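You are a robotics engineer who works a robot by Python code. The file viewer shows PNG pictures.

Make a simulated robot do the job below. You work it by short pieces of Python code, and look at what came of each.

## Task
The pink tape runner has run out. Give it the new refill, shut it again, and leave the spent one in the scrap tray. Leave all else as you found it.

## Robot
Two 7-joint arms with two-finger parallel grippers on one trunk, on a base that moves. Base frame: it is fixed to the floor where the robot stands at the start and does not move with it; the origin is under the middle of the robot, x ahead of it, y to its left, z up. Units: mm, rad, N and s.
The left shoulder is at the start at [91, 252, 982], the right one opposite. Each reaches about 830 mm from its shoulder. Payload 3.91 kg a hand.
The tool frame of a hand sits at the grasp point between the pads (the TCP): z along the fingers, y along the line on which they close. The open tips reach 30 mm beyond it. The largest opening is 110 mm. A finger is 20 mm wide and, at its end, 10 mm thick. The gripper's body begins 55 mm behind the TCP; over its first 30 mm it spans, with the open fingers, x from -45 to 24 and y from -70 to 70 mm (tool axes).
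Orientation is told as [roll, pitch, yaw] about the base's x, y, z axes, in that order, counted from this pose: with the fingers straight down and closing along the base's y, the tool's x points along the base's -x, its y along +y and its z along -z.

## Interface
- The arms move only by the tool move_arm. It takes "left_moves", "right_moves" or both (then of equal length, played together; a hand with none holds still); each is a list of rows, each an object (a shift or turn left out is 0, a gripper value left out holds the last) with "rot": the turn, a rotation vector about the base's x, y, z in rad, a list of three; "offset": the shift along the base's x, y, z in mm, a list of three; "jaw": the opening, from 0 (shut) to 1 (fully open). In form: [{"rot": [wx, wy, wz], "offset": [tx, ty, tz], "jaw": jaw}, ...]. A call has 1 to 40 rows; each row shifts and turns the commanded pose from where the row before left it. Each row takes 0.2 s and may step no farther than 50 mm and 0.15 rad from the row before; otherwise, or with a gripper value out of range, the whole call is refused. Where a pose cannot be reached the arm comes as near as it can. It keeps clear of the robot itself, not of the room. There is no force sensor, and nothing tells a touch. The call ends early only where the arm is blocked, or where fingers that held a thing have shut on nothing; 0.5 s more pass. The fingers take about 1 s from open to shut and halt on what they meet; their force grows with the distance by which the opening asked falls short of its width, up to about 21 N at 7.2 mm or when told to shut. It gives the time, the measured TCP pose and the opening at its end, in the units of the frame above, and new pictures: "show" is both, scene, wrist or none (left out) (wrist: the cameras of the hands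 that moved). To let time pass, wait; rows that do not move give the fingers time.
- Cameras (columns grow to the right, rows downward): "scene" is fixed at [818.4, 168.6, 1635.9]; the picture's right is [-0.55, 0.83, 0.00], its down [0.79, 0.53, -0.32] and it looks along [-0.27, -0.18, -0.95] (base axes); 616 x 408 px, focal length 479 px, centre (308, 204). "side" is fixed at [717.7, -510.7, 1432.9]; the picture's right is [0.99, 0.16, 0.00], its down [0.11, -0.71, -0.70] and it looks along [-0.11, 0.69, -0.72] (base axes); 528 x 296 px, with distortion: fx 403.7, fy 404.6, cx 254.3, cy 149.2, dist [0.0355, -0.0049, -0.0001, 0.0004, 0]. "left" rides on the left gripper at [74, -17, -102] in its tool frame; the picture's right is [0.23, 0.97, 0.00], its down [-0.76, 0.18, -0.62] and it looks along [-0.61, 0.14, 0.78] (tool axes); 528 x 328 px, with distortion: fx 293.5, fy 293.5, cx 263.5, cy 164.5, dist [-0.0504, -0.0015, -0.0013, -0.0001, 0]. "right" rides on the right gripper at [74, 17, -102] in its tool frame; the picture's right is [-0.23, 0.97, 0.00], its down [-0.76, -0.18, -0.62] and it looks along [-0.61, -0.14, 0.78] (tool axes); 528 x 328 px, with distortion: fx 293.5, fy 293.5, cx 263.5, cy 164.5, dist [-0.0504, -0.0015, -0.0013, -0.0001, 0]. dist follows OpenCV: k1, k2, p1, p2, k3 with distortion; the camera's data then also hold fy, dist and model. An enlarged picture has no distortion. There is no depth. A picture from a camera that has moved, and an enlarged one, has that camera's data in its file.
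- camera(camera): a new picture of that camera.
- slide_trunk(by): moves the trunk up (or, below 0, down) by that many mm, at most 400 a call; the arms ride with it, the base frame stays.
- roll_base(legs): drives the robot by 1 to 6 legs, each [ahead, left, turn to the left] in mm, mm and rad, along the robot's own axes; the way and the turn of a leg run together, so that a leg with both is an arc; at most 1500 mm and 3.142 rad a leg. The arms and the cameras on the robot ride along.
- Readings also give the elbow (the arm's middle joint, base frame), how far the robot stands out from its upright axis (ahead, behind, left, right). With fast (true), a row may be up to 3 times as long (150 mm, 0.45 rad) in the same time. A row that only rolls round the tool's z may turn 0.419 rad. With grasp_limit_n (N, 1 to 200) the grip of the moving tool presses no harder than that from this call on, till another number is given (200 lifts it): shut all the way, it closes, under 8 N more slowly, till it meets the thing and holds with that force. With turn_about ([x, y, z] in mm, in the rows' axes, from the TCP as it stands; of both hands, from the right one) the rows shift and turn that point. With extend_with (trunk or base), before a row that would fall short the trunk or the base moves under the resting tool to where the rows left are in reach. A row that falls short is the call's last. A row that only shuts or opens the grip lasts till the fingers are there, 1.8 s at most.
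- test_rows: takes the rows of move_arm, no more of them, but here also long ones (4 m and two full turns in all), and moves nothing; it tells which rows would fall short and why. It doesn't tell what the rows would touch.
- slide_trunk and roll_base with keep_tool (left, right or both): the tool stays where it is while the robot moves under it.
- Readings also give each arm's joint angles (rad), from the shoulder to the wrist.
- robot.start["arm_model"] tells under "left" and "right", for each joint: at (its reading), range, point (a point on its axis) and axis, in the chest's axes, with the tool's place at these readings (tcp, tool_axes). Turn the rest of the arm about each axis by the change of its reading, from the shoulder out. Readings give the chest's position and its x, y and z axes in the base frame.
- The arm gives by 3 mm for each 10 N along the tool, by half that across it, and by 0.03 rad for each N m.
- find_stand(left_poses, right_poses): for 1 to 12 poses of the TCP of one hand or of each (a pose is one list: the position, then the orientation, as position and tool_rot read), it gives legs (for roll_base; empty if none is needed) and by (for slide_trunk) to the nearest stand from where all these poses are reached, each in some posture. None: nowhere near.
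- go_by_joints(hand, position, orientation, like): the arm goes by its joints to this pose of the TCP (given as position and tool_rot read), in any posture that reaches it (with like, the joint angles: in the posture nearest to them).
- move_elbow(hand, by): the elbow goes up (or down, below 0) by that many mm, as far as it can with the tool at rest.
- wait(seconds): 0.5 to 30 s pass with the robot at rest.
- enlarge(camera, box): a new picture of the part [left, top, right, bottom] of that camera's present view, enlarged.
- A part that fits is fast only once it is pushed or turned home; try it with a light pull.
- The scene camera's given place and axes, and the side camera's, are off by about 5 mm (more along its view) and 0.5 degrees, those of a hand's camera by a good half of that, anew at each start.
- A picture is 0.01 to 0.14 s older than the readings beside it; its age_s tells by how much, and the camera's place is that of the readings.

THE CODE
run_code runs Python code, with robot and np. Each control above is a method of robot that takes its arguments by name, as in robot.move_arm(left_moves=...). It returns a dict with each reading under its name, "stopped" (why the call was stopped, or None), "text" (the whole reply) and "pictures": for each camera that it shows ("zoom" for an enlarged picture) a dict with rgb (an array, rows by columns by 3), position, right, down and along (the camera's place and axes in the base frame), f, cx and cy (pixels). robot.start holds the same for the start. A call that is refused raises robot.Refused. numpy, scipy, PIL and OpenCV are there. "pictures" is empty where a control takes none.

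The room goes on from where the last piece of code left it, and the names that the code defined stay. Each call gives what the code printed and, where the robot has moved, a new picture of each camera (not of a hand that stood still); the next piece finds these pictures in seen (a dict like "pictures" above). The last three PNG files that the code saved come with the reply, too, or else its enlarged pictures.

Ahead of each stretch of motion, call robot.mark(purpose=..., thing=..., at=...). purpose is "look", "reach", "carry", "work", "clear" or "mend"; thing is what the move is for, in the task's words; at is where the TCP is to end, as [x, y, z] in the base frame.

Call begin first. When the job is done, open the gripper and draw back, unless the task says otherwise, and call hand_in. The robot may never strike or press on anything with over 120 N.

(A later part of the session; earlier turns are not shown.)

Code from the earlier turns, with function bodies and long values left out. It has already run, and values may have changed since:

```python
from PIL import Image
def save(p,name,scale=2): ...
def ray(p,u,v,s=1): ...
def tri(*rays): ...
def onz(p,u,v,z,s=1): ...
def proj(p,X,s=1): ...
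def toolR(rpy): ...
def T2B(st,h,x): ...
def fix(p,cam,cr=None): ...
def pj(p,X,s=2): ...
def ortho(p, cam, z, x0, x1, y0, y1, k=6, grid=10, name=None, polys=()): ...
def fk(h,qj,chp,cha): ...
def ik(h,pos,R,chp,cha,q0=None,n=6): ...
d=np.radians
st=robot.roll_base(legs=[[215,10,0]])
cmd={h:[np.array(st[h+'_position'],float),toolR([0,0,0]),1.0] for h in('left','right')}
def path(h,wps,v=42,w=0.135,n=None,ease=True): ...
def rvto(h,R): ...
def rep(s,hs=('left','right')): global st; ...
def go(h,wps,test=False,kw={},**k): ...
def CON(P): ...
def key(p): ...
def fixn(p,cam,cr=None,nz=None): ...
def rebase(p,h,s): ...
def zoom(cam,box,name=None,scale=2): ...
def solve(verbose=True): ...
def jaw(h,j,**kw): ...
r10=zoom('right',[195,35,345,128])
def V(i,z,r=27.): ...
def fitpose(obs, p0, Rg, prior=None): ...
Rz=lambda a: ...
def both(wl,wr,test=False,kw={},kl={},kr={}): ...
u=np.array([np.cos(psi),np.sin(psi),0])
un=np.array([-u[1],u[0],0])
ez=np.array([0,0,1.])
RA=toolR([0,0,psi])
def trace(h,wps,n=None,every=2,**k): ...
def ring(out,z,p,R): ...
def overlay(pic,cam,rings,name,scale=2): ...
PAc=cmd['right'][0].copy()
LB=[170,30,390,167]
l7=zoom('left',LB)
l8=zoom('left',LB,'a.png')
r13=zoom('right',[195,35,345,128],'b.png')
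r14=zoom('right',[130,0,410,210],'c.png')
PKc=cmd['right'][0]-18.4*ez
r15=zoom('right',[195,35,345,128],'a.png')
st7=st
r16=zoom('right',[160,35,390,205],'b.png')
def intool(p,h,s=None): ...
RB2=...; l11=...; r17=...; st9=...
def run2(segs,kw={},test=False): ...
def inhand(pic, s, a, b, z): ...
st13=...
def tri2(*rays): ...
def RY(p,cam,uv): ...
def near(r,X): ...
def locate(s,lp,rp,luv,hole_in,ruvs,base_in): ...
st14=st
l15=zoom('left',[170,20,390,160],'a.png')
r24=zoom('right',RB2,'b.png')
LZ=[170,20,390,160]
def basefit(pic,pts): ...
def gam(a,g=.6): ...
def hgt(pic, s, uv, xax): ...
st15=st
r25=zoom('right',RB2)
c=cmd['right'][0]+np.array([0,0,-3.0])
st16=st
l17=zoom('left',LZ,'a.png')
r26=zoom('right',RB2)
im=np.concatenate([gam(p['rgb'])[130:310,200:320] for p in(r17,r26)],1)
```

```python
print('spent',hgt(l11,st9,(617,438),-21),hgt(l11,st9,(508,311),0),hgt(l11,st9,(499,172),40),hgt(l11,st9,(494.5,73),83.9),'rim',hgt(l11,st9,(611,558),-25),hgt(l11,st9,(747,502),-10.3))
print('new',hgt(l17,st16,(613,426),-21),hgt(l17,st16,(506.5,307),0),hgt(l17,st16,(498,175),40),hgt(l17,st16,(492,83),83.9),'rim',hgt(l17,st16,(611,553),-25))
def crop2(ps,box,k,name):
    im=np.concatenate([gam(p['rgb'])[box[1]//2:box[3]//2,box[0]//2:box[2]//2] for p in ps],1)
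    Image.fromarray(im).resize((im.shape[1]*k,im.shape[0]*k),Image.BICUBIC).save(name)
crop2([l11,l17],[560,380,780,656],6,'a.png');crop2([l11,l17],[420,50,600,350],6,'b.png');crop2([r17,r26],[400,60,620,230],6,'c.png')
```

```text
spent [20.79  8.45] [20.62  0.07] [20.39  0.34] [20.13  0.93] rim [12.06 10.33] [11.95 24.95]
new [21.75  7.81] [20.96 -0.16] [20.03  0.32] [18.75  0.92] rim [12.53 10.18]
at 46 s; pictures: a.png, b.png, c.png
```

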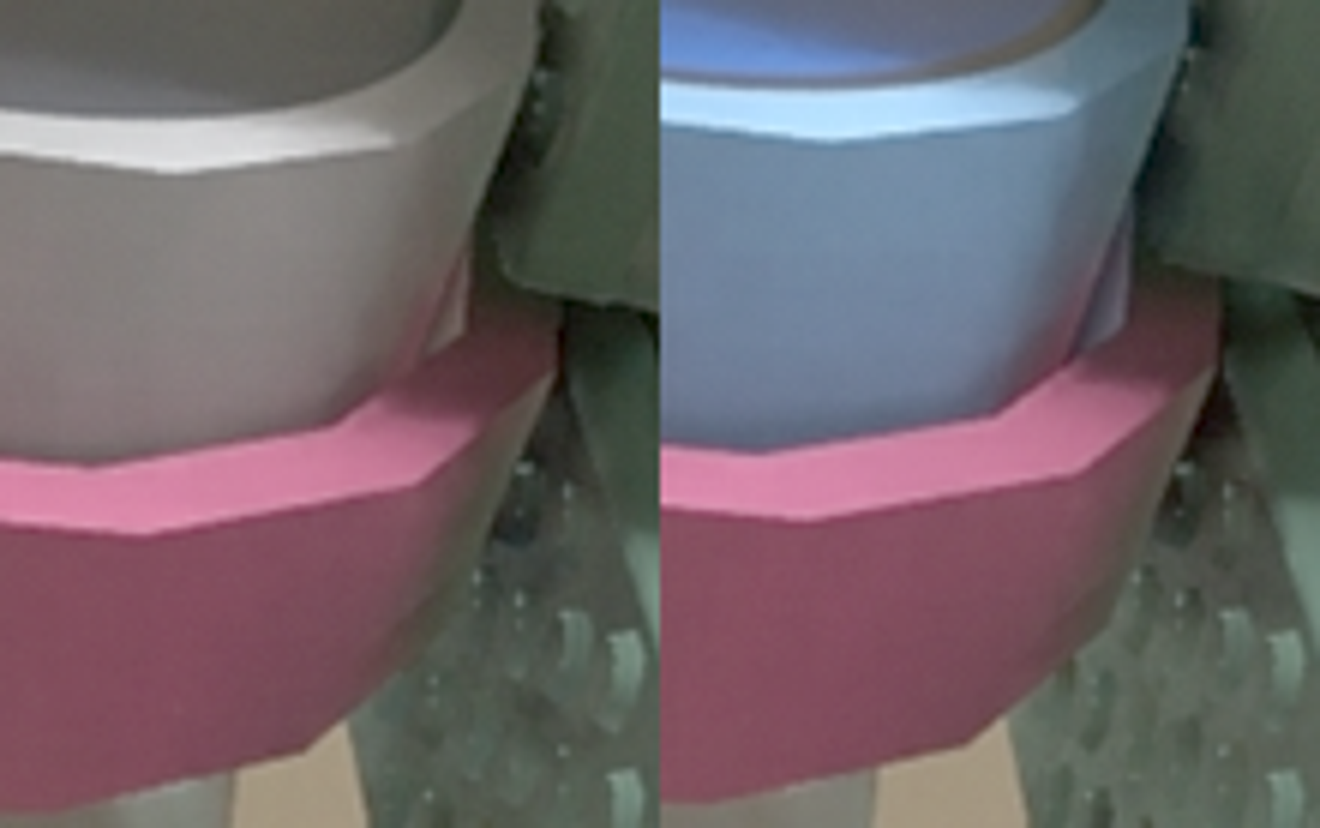

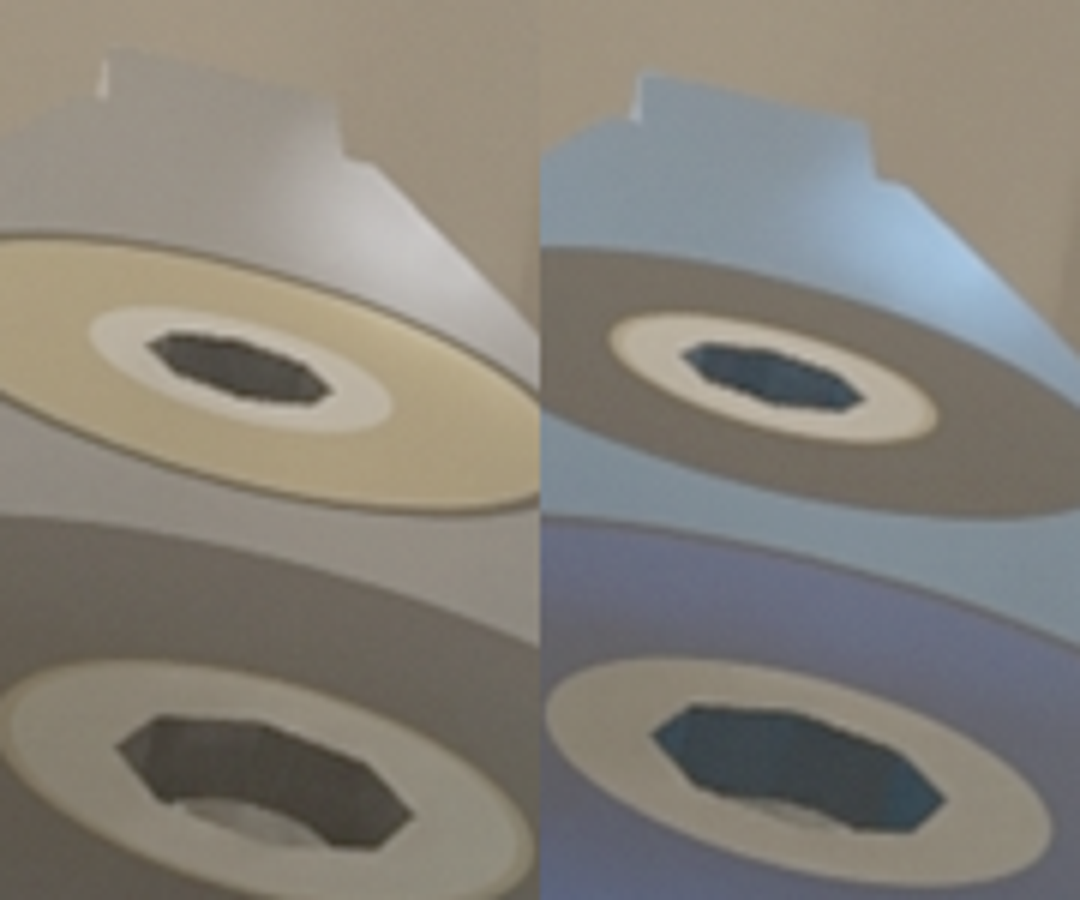

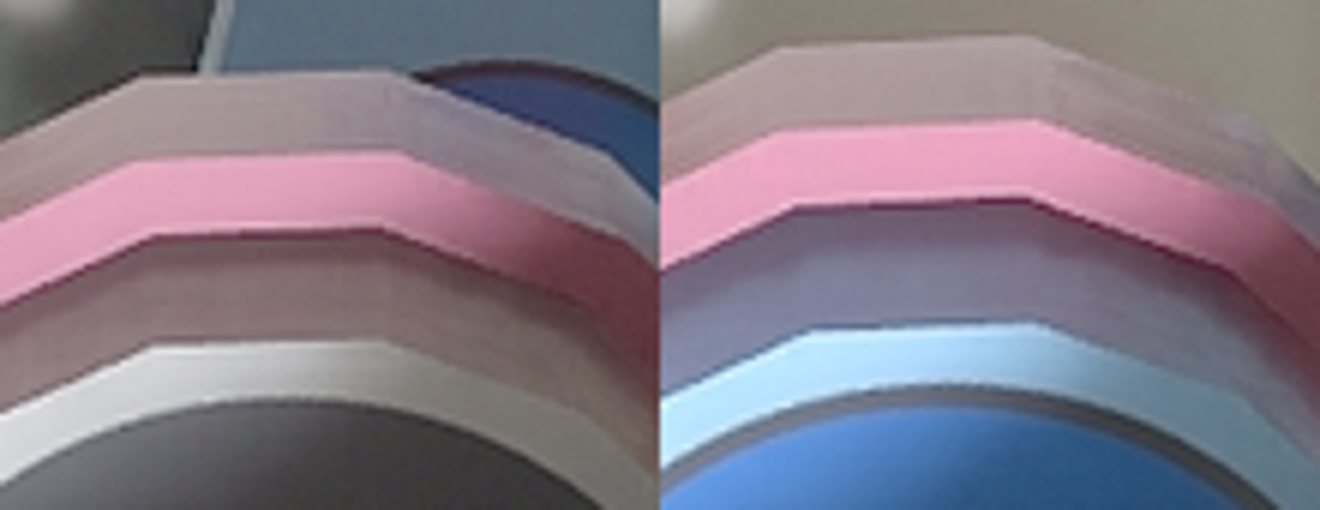

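```python
c=cmd['right'][0]+4.2*ez
robot.mark(purpose='clear',thing='new refill',at=(c+25*ez).tolist())
s=robot.move_arm(right_moves=[{'offset':[0,0,4.2]},{'jaw':.62}]);cmd['right'][0]=c;cmd['right'][2]=.62;rep(s);st17=st
l18=zoom('left',LZ,'a.png');r27=zoom('right',RB2,'b.png')
crop2([r16,r27],[400,60,640,620],4,'c.png')
```

```text
t 47.1 stopped None
left [613.6, 155.6, 860.3] [-95.9  89.7  -0.7] w 52.8 err [-0.8  1.3 -1.5] [-0.   -0.27  0.17] q [1.651, 1.321, -1.388, 2.272, -0.021, 0.539, -1.943] elb [403.5, 576.2, 927.8]
right [614.4, 136.7, 903.9] [ -0.5   0.1 -85.6] w 68.6 err [ 0.1 -0.5 -0.3] [ 0.01  0.17 -0.25] q [2.628, -0.126, -1.642, 1.532, -1.14, 1.47, -0.026] elb [604.2, -171.2, 1113.1]
at 47 s; pictures: scene, right, left, side, a.png, b.png, c.png
```

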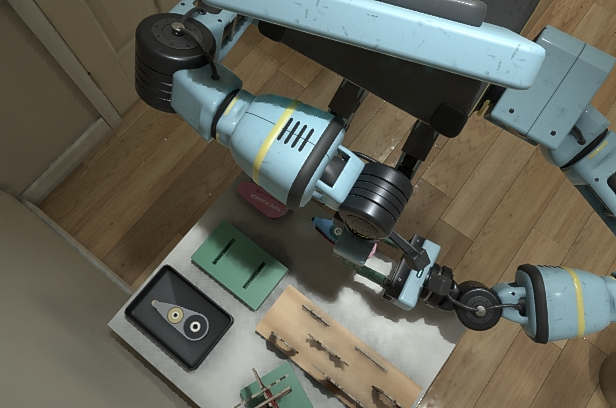

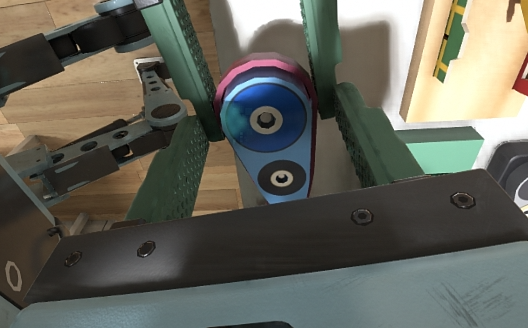

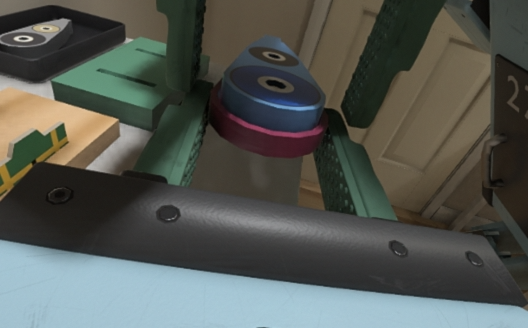

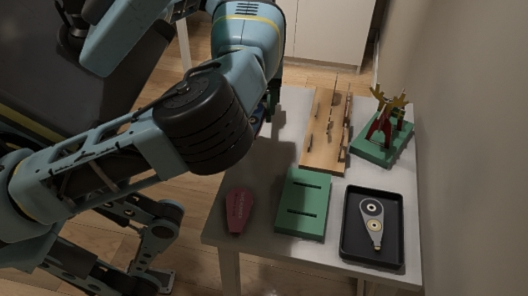

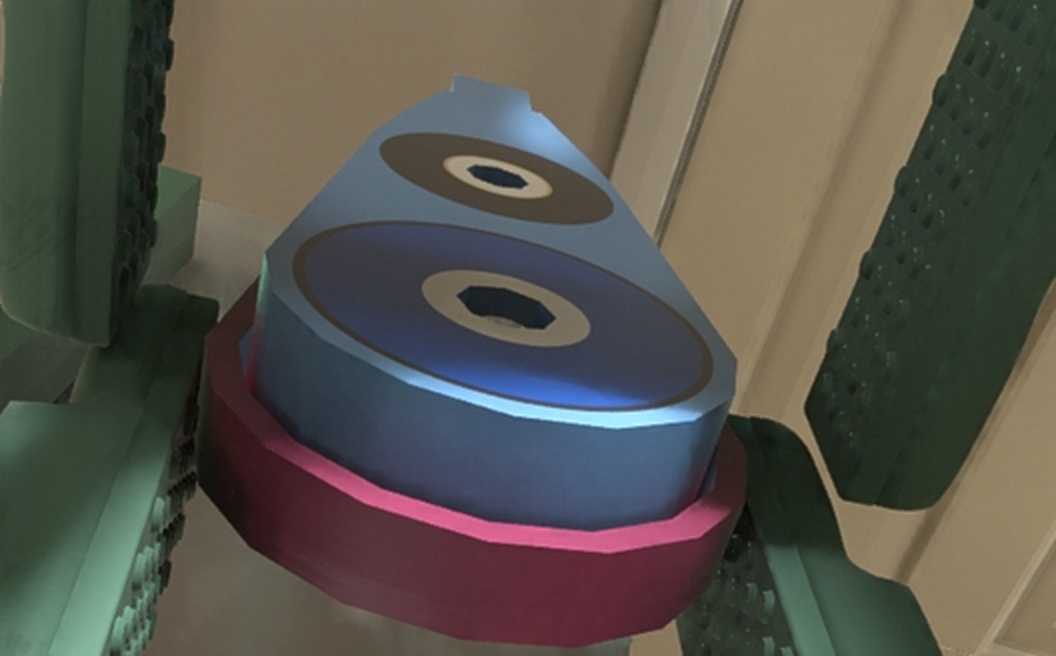

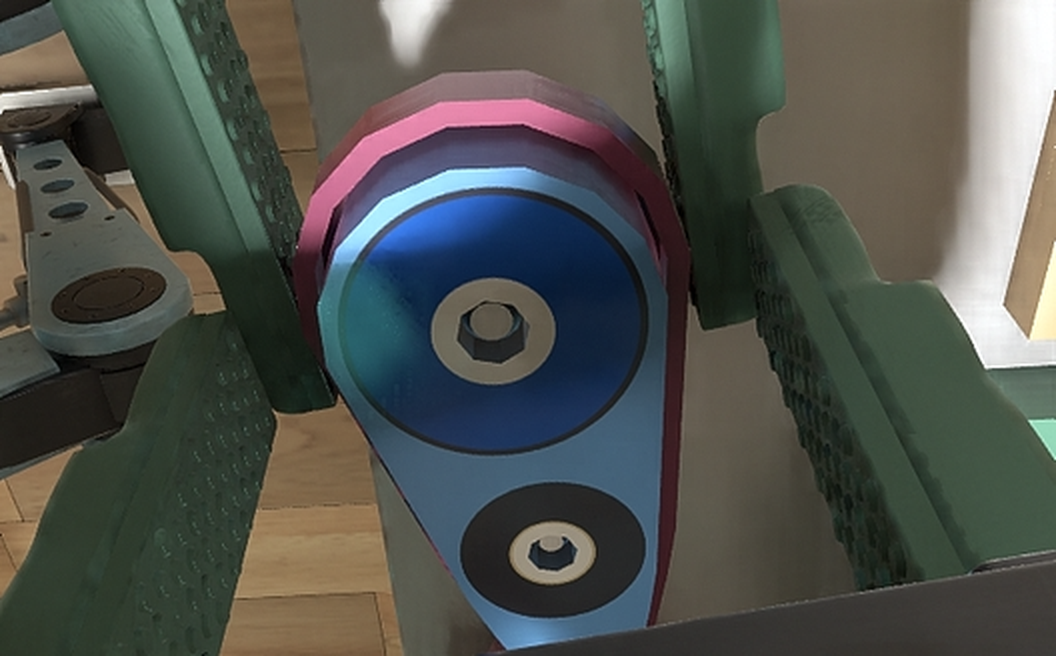

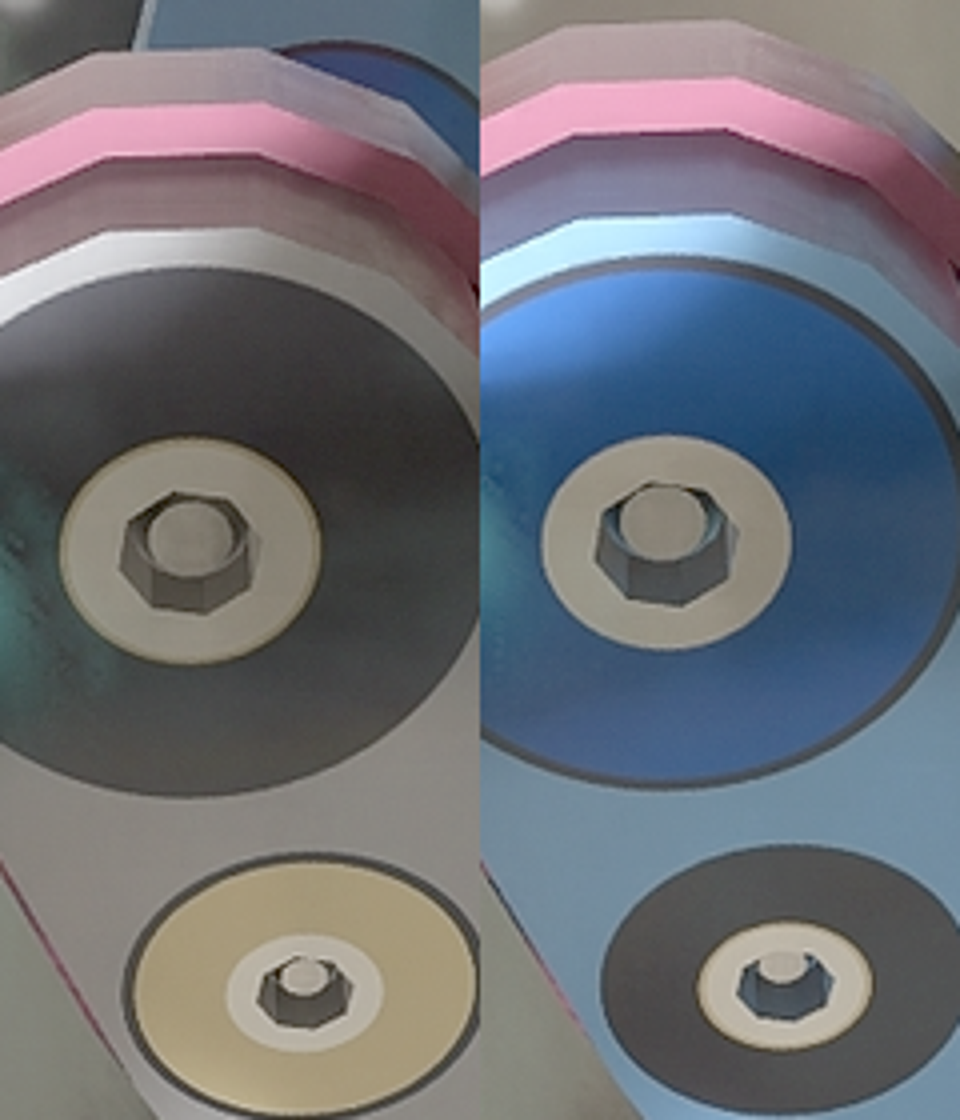

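```python
c=cmd['right'][0]
robot.mark(purpose='reach',thing='cover of the pink tape runner',at=st7['right_position'])
W=[(c+22*ez,None,None),(np.array([614,85,938]),None,.64),(np.array([613,5,918]),rvto('right',RA),None),(PKc+45*ez,None,None),(PKc+.3*ez,None,None)]
go('right',W,v=32);st18=st
r28=zoom('right',[195,35,345,128]);l19=zoom('left',LZ);z12=zoom('scene',[300,200,400,275],'b.png')
save({'rgb':gam(np.concatenate([r15['rgb'],r28['rgb']],0),.8)},'a.png')
```

```text
t 49.6 stopped None
right [610.6, -38.1, 809.3] [  0.    0.1 -85.2] w 68.6 err [-1.4 -2.1 -0.9] [ 0.06  0.   -0.2 ] q [2.501, 0.379, -1.803, 2.107, -1.396, 1.332, 0.019] elb [612.2, -338.5, 1067.6]
at 50 s; pictures: scene, right, left, side, b.png, a.png
```

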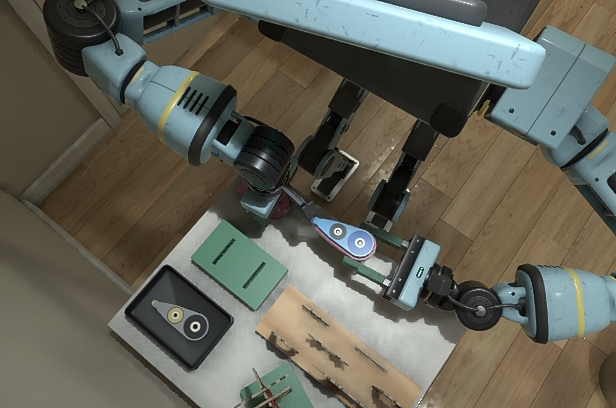

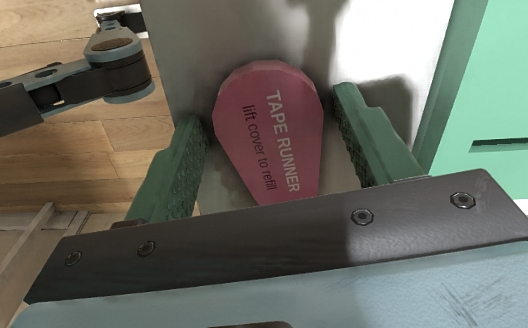

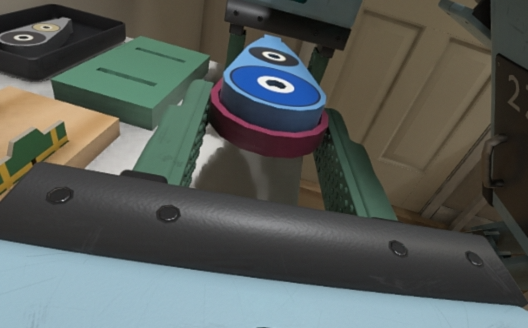

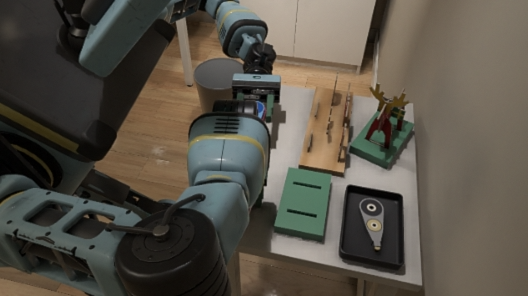

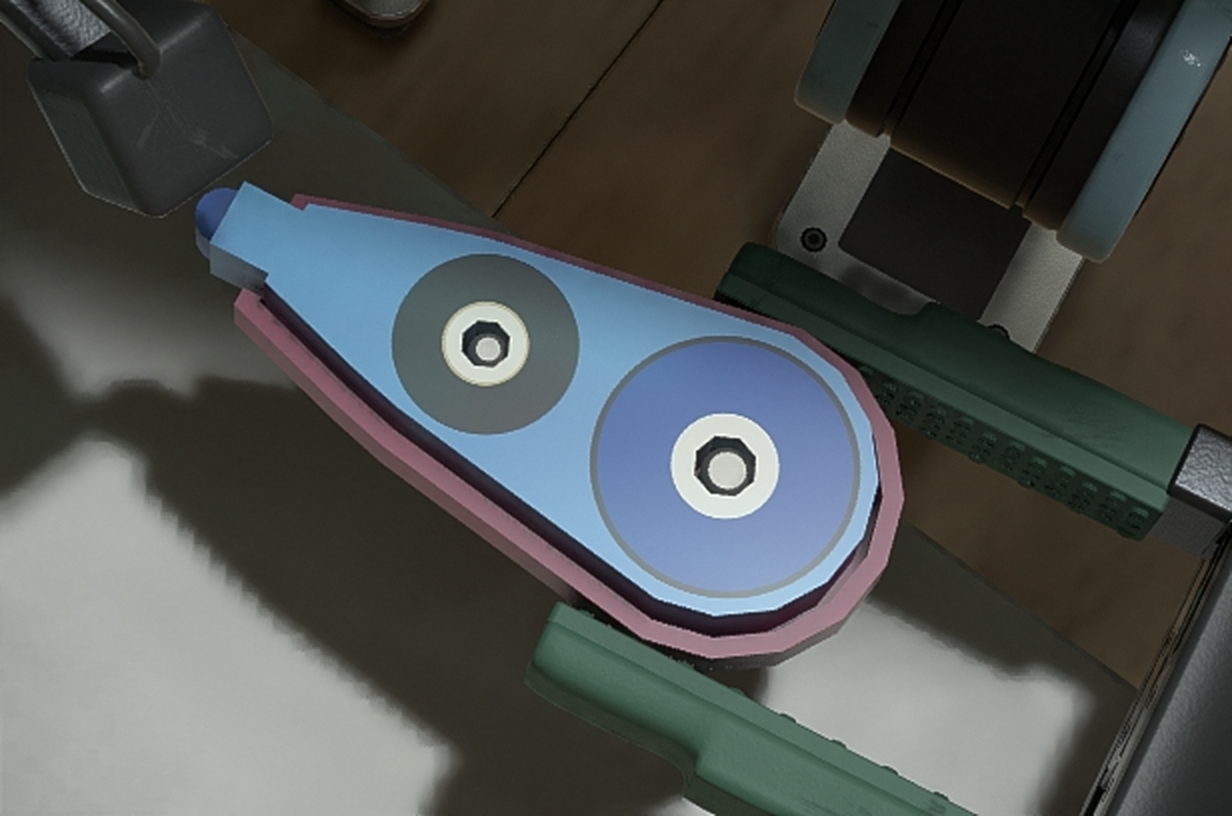

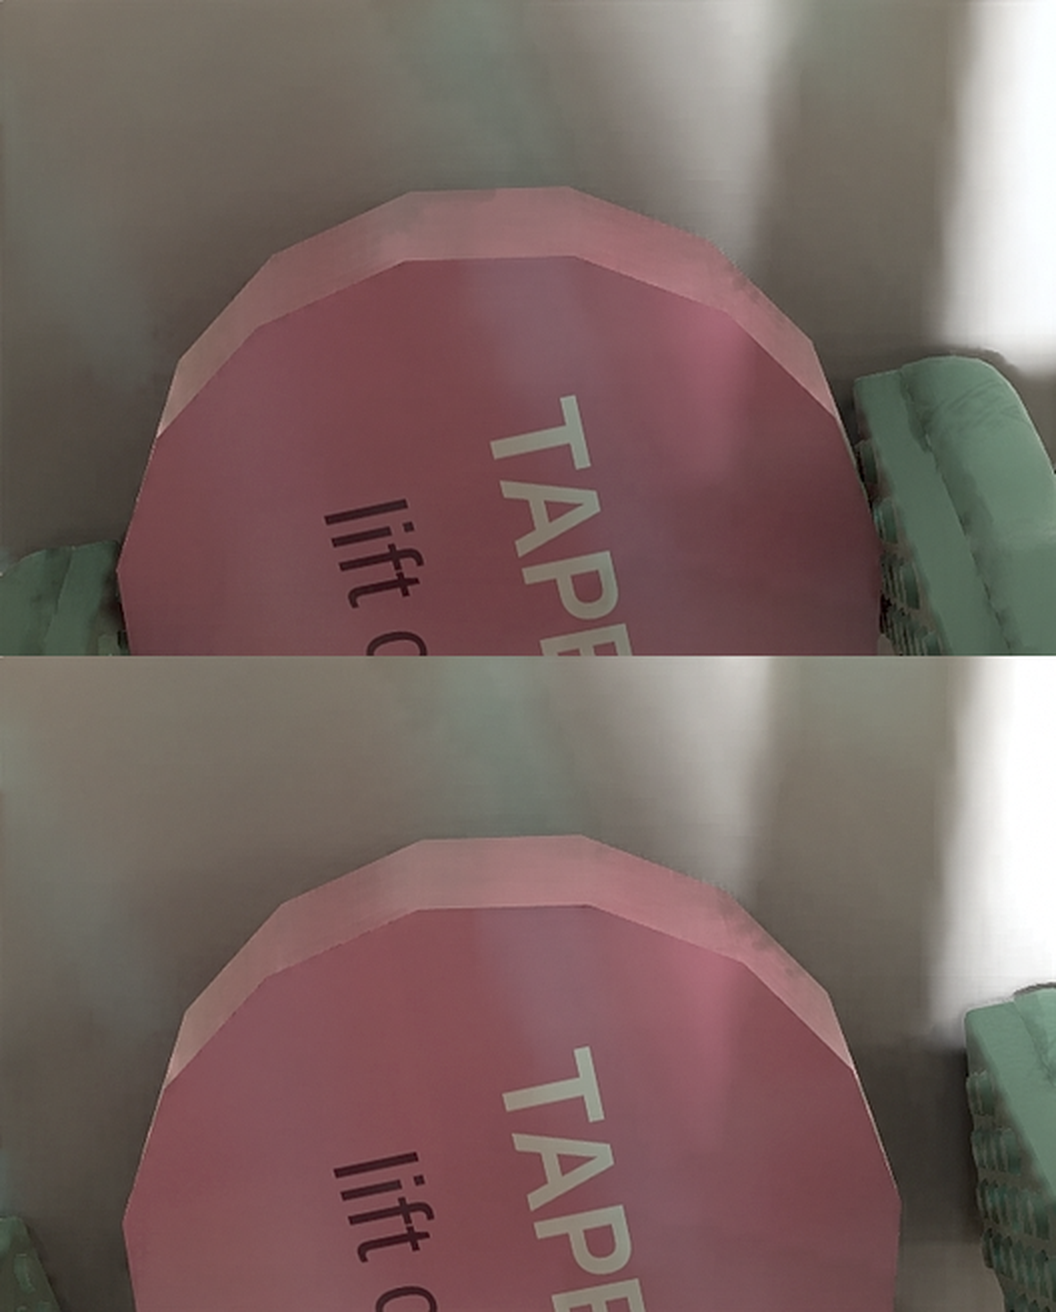

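```python
s=robot.move_arm(right_moves=[{'offset':[.9,0,.3],'jaw':.58},{'jaw':0}]);cmd['right'][0]=cmd['right'][0]+[.9,0,.3];cmd['right'][2]=0;rep(s);st19=st
r29=zoom('right',[195,35,345,128]);r29w=zoom('right',[130,0,410,210])
save({'rgb':gam(np.concatenate([r15['rgb'],r29['rgb']],0),.8)},'a.png')
crop2([r14,r29w],[330,180,710,656],3,'b.png')
```

```text
t 51.0 stopped None
left [612.7, 154.8, 862.2] [-75.6  89.9  19.4] w 52.8 err [-1.7  0.5  0.4] [ 0.03 -0.1   0.05] q [1.649, 1.321, -1.389, 2.271, -0.021, 0.539, -1.943] elb [403.5, 576.2, 927.8]
right [611.8, -37.6, 809.9] [  0.    0.  -85.2] w 52.9 err [-1.1 -1.6 -0.6] [-0.   0.  -0.2] q [2.501, 0.377, -1.803, 2.103, -1.396, 1.332, 0.016] elb [612.2, -338.5, 1067.6]
at 51 s; pictures: scene, right, side, a.png, b.png
```

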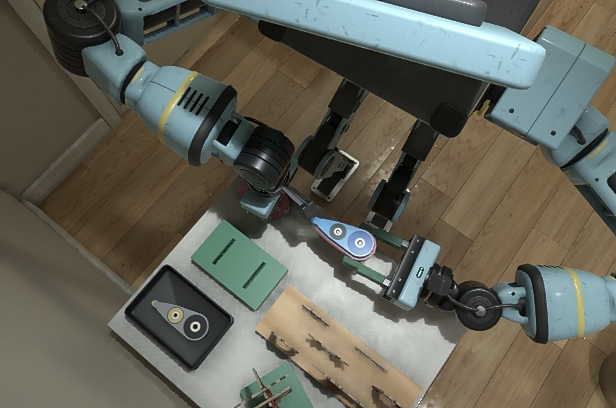

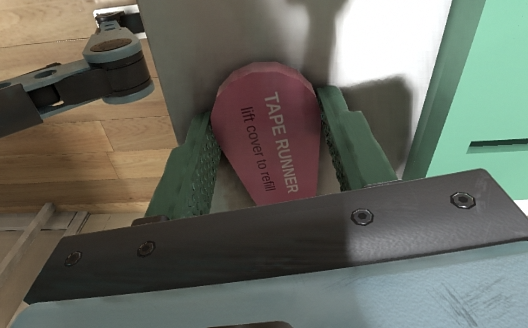

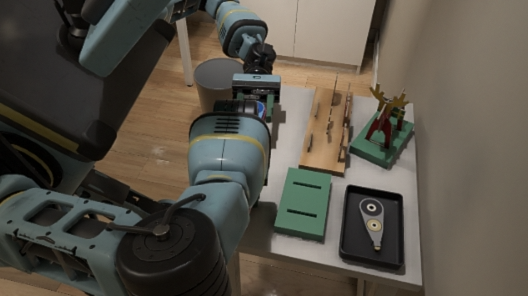

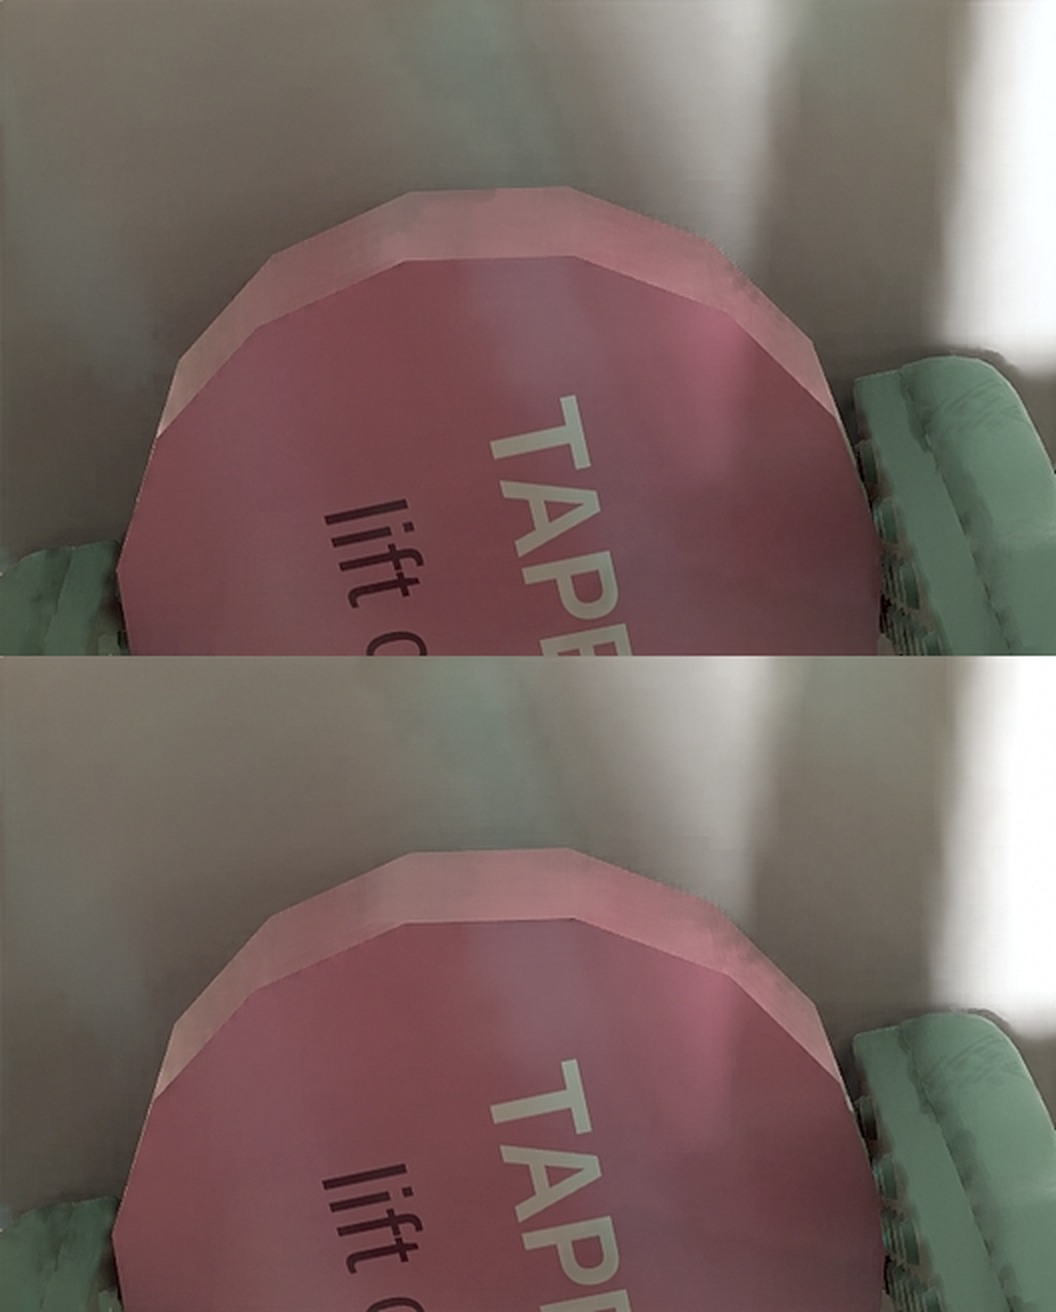

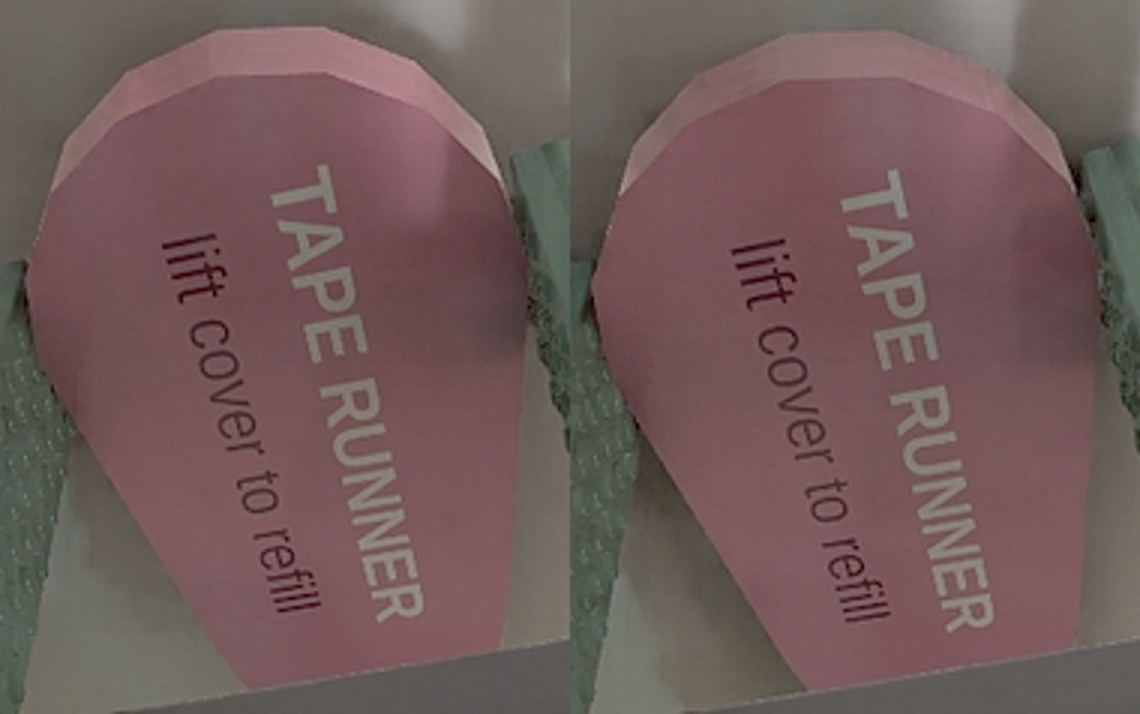

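```python
PC=PAc+np.array([-1.4,.6,-1.0])+.8*u
rvp=un*d(1.2)
c=cmd['right'][0]
robot.mark(purpose='carry',thing='cover of the pink tape runner',at=PC.tolist())
W=[(c+60*ez,None,None),(np.array([613,-12,920]),None,None),(np.array([613,40,942]),rvp*.4,None),(np.array([613,105,942]),rvp,None),(PC+27*ez,None,None),(PC+13*ez,None,None)]
rows,_=path('right',W,v=30);print(np.round(cmd['right'][0]+np.cumsum([r['offset'] for r in rows],0)))
go('right',W,v=30);rep(st,('left',));st20=st
l20=zoom('left',LB);r30=zoom('right',[195,35,345,128]);z13=zoom('scene',[295,195,385,265],'c.png')
save({'rgb':gam(np.concatenate([l8['rgb'],l20['rgb']],0),.8)},'a.png');save({'rgb':gam(np.concatenate([r13['rgb'],r30['rgb']],0),.8)},'b.png')
```

```text
[[613. -36. 826.]
 [613. -36. 852.]
 [613. -34. 882.]
 [613. -20. 911.]
 [613.   1. 929.]
 [613.  31. 941.]
 [613.  61. 942.]
 [613.  92. 942.]
 [613. 126. 939.]
 [614. 138. 928.]
 [614. 138. 917.]]
t 53.6 stopped None
right [613.2, 138.2, 917.6] [ -0.2   1.2 -85.1] w 52.9 err [-0.6 -0.1  0.8] [-0.02  0.23 -0.14] q [2.601, -0.117, -1.576, 1.531, -1.176, 1.517, -0.017] elb [609.9, -175.7, 1106.5]
t 53.6 stopped None
left [612.8, 154.7, 862.2] [-72.8  89.9  22.5] w 52.8 err [-1.6  0.4  0.4] [ 0.04 -0.1   0.28] q [1.651, 1.321, -1.389, 2.272, -0.021, 0.539, -1.943] elb [403.5, 576.2, 927.8]
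at 54 s; pictures: scene, right, left, side, c.png, a.png, b.png
```

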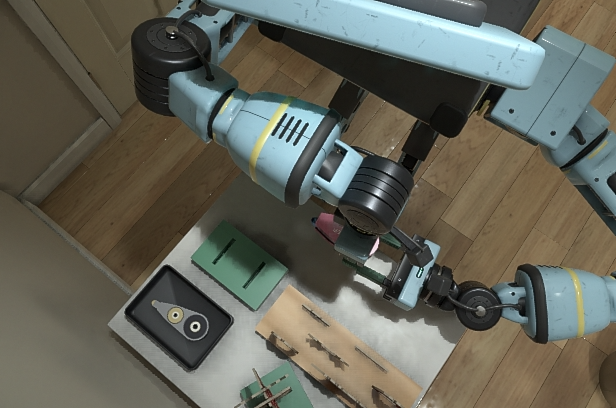

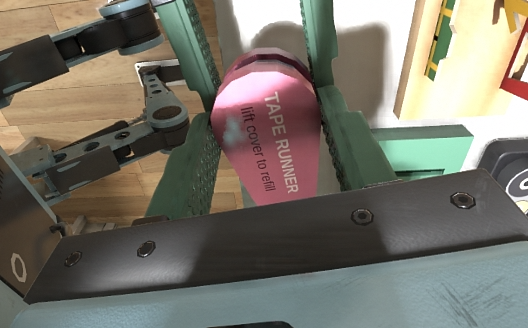

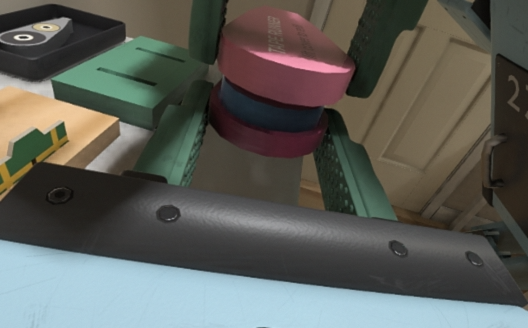

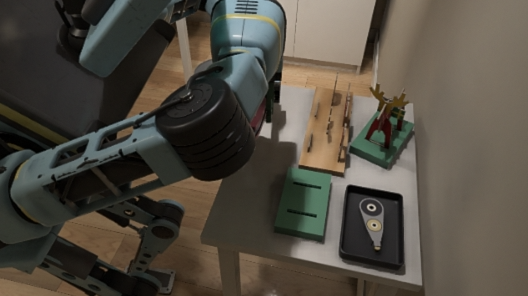

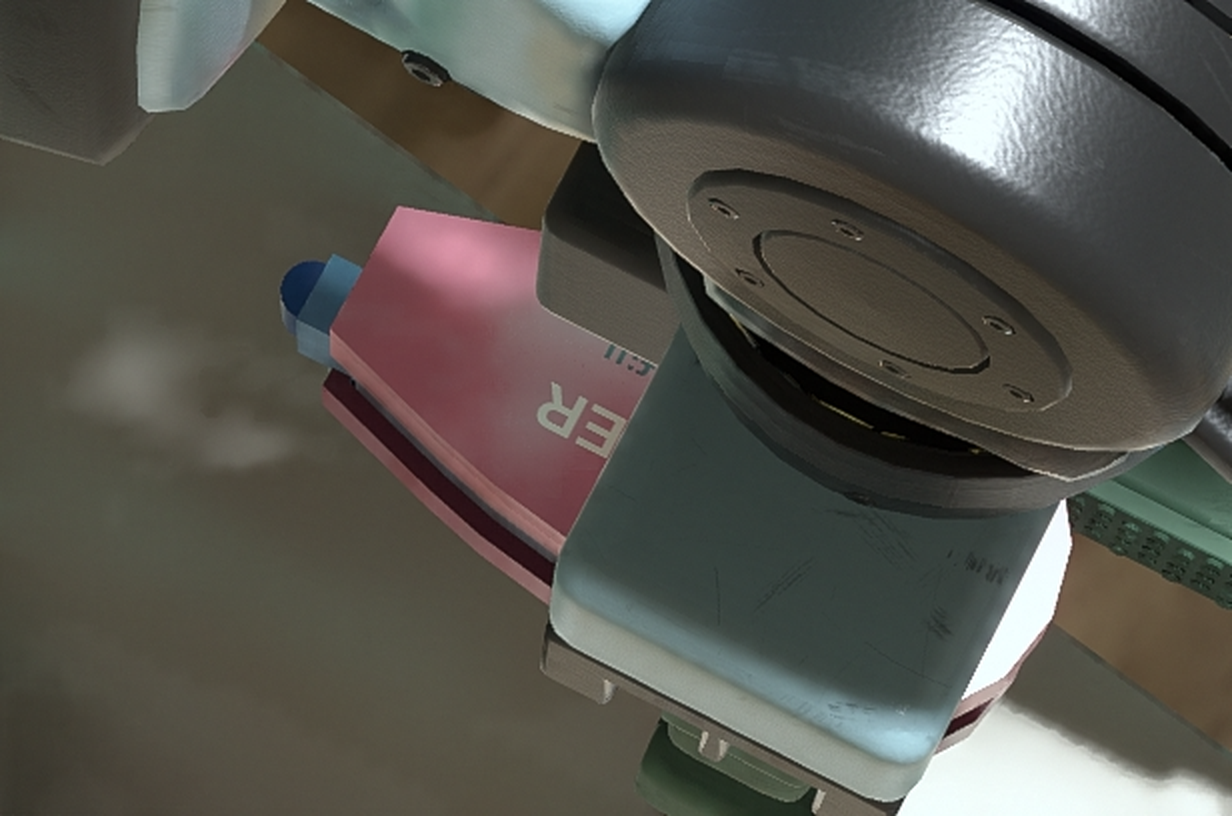

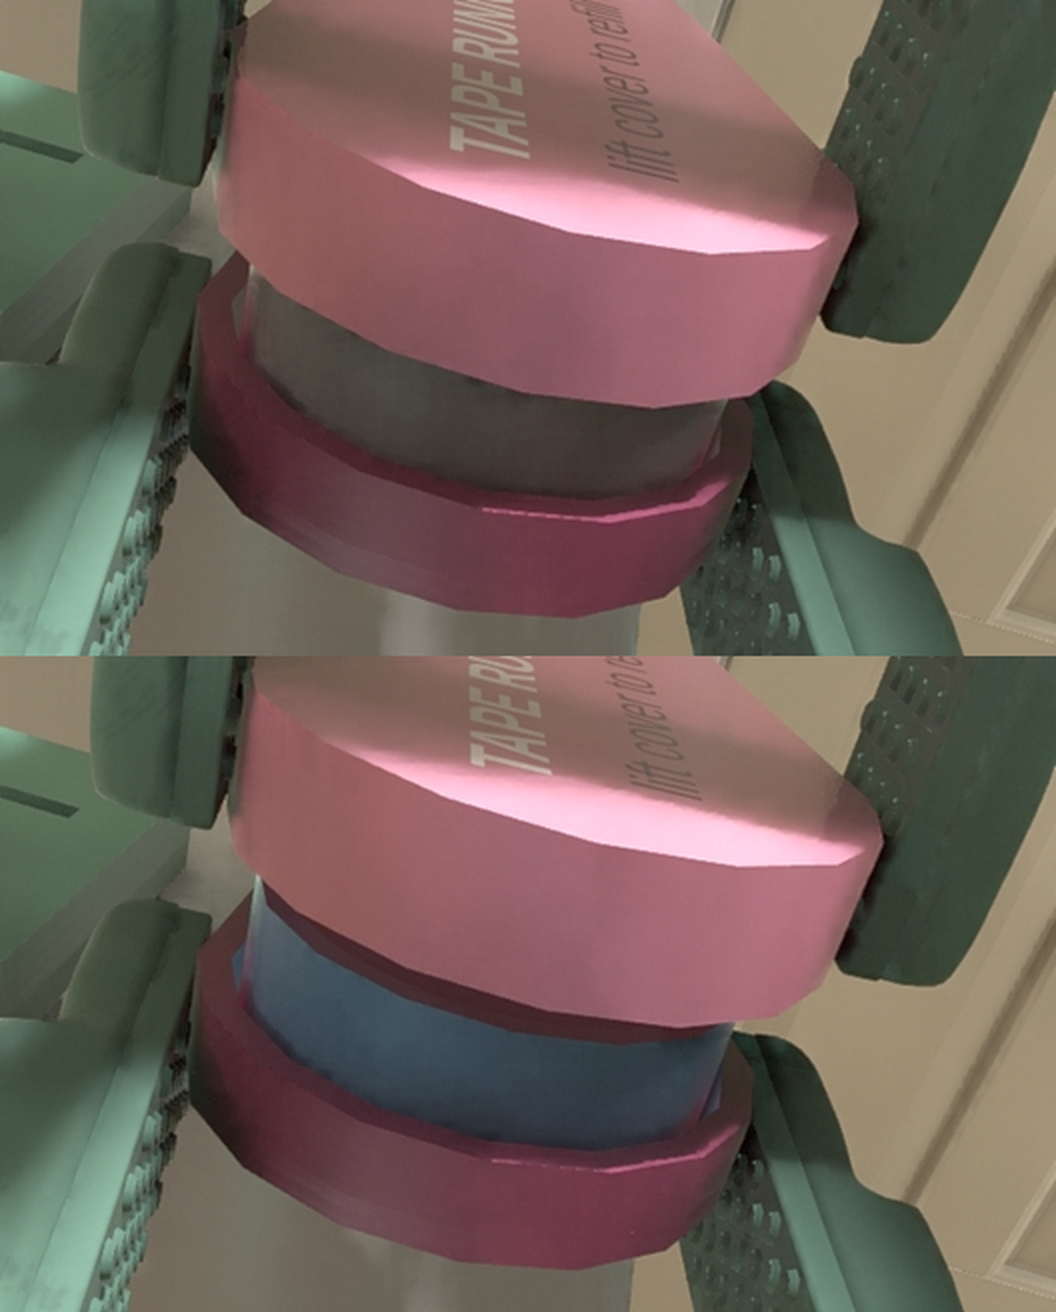

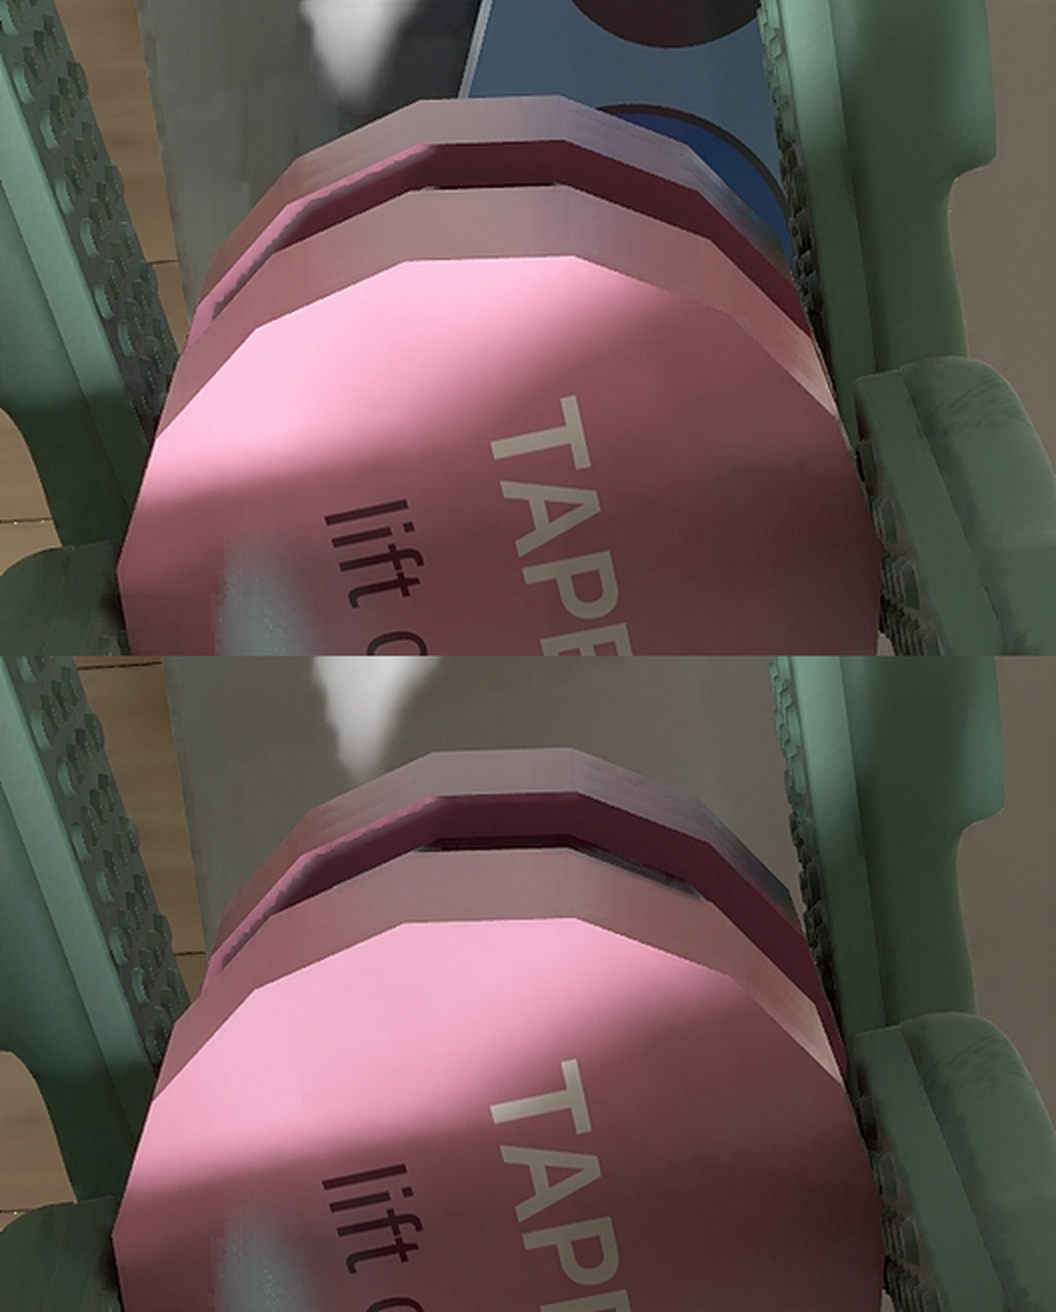

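```python
def off(lp,rp,lc,rc,lb,rb):
    D=tri2(RY(lp,'left',lc),RY(rp,'right',rc))-tri2(RY(lp,'left',lb),RY(rp,'right',rb));return np.array([D@u,D@un,D[2]]).round(2)
print('before',off(l8,r13,(654,408),(272,255),(612,522),(287,204)),off(l8,r13,(526,393),(410,192),(490,514),(417,146)))
print('now',off(l20,r30,(681,372),(271,260),(612,517),(303,199)),off(l20,r30,(551,355),(410,197),(490,508),(433,140)))
q=fix(z13,'scene')
for a,b,h in(((319,342),(313,388),10.5),((330,330),(323,384),12.6)):
    D=onz(q,*a,871+12.4+h,2)-onz(q,*b,871,2);print('nose',round(D@u,2),round(D@un,2))
l21=zoom('left',[185,0,385,125]);save({'rgb':gam(l21['rgb'],.8)},'a.png')
```

```text
before [-3.00e-01 -1.00e-02  1.07e+01] [-0.61  0.07 11.17]
now [-0.59 -0.95 13.41] [-0.72 -0.94 13.73]
nose -0.36 -0.38
nose -0.18 -0.87
at 54 s; pictures: a.png
```

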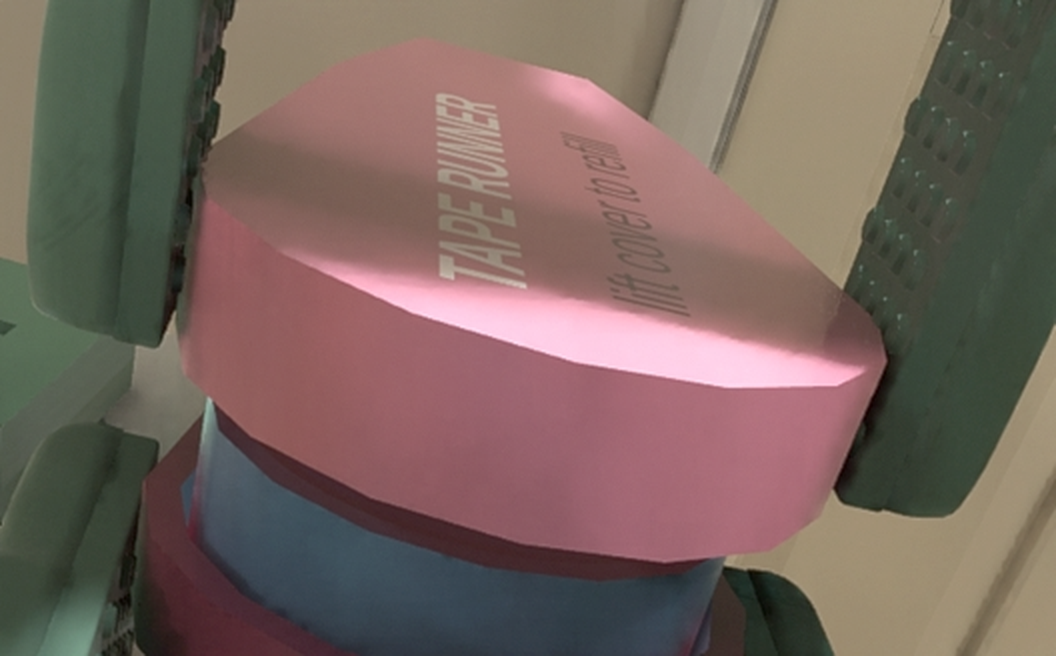

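```python
c=cmd['right'][0]+.85*un+.5*u
robot.mark(purpose='work',thing='cover of the pink tape runner',at=(c-13.5*ez).tolist())
go('right',[(c-2.5*ez,[0,0,d(-.15)],None),(c-13.3*ez,None,None)],v=2.8);rep(st,('left',));st21=st
def chk():
    global lq,rq,zq
    lq=zoom('left',LB);rq=zoom('right',[195,35,345,128]);zq=zoom('scene',[295,195,385,265],'c.png')
    save({'rgb':gam(np.concatenate([l7['rgb'],lq['rgb']],0),.8)},'a.png');save({'rgb':gam(np.concatenate([r10['rgb'],rq['rgb']],0),.8)},'b.png')
chk();l22=lq
```

```text
t 54.9 stopped None
right [616.3, 137.9, 904.6] [ -0.2   1.3 -85.2] w 52.9 err [1.6 0.  1.1] [ 0.05  0.18 -0.05] q [2.581, -0.113, -1.593, 1.543, -1.197, 1.496, -0.014] elb [609.7, -174.9, 1099.5]
t 54.9 stopped None
left [612.7, 155.0, 861.7] [-79.5  90.   15.7] w 52.8 err [-1.7  0.7 -0.1] [ 0.01 -0.04  0.17] q [1.649, 1.321, -1.389, 2.271, -0.019, 0.539, -1.944] elb [403.5, 576.2, 927.8]
at 55 s; pictures: scene, right, left, side, c.png, a.png, b.png
```

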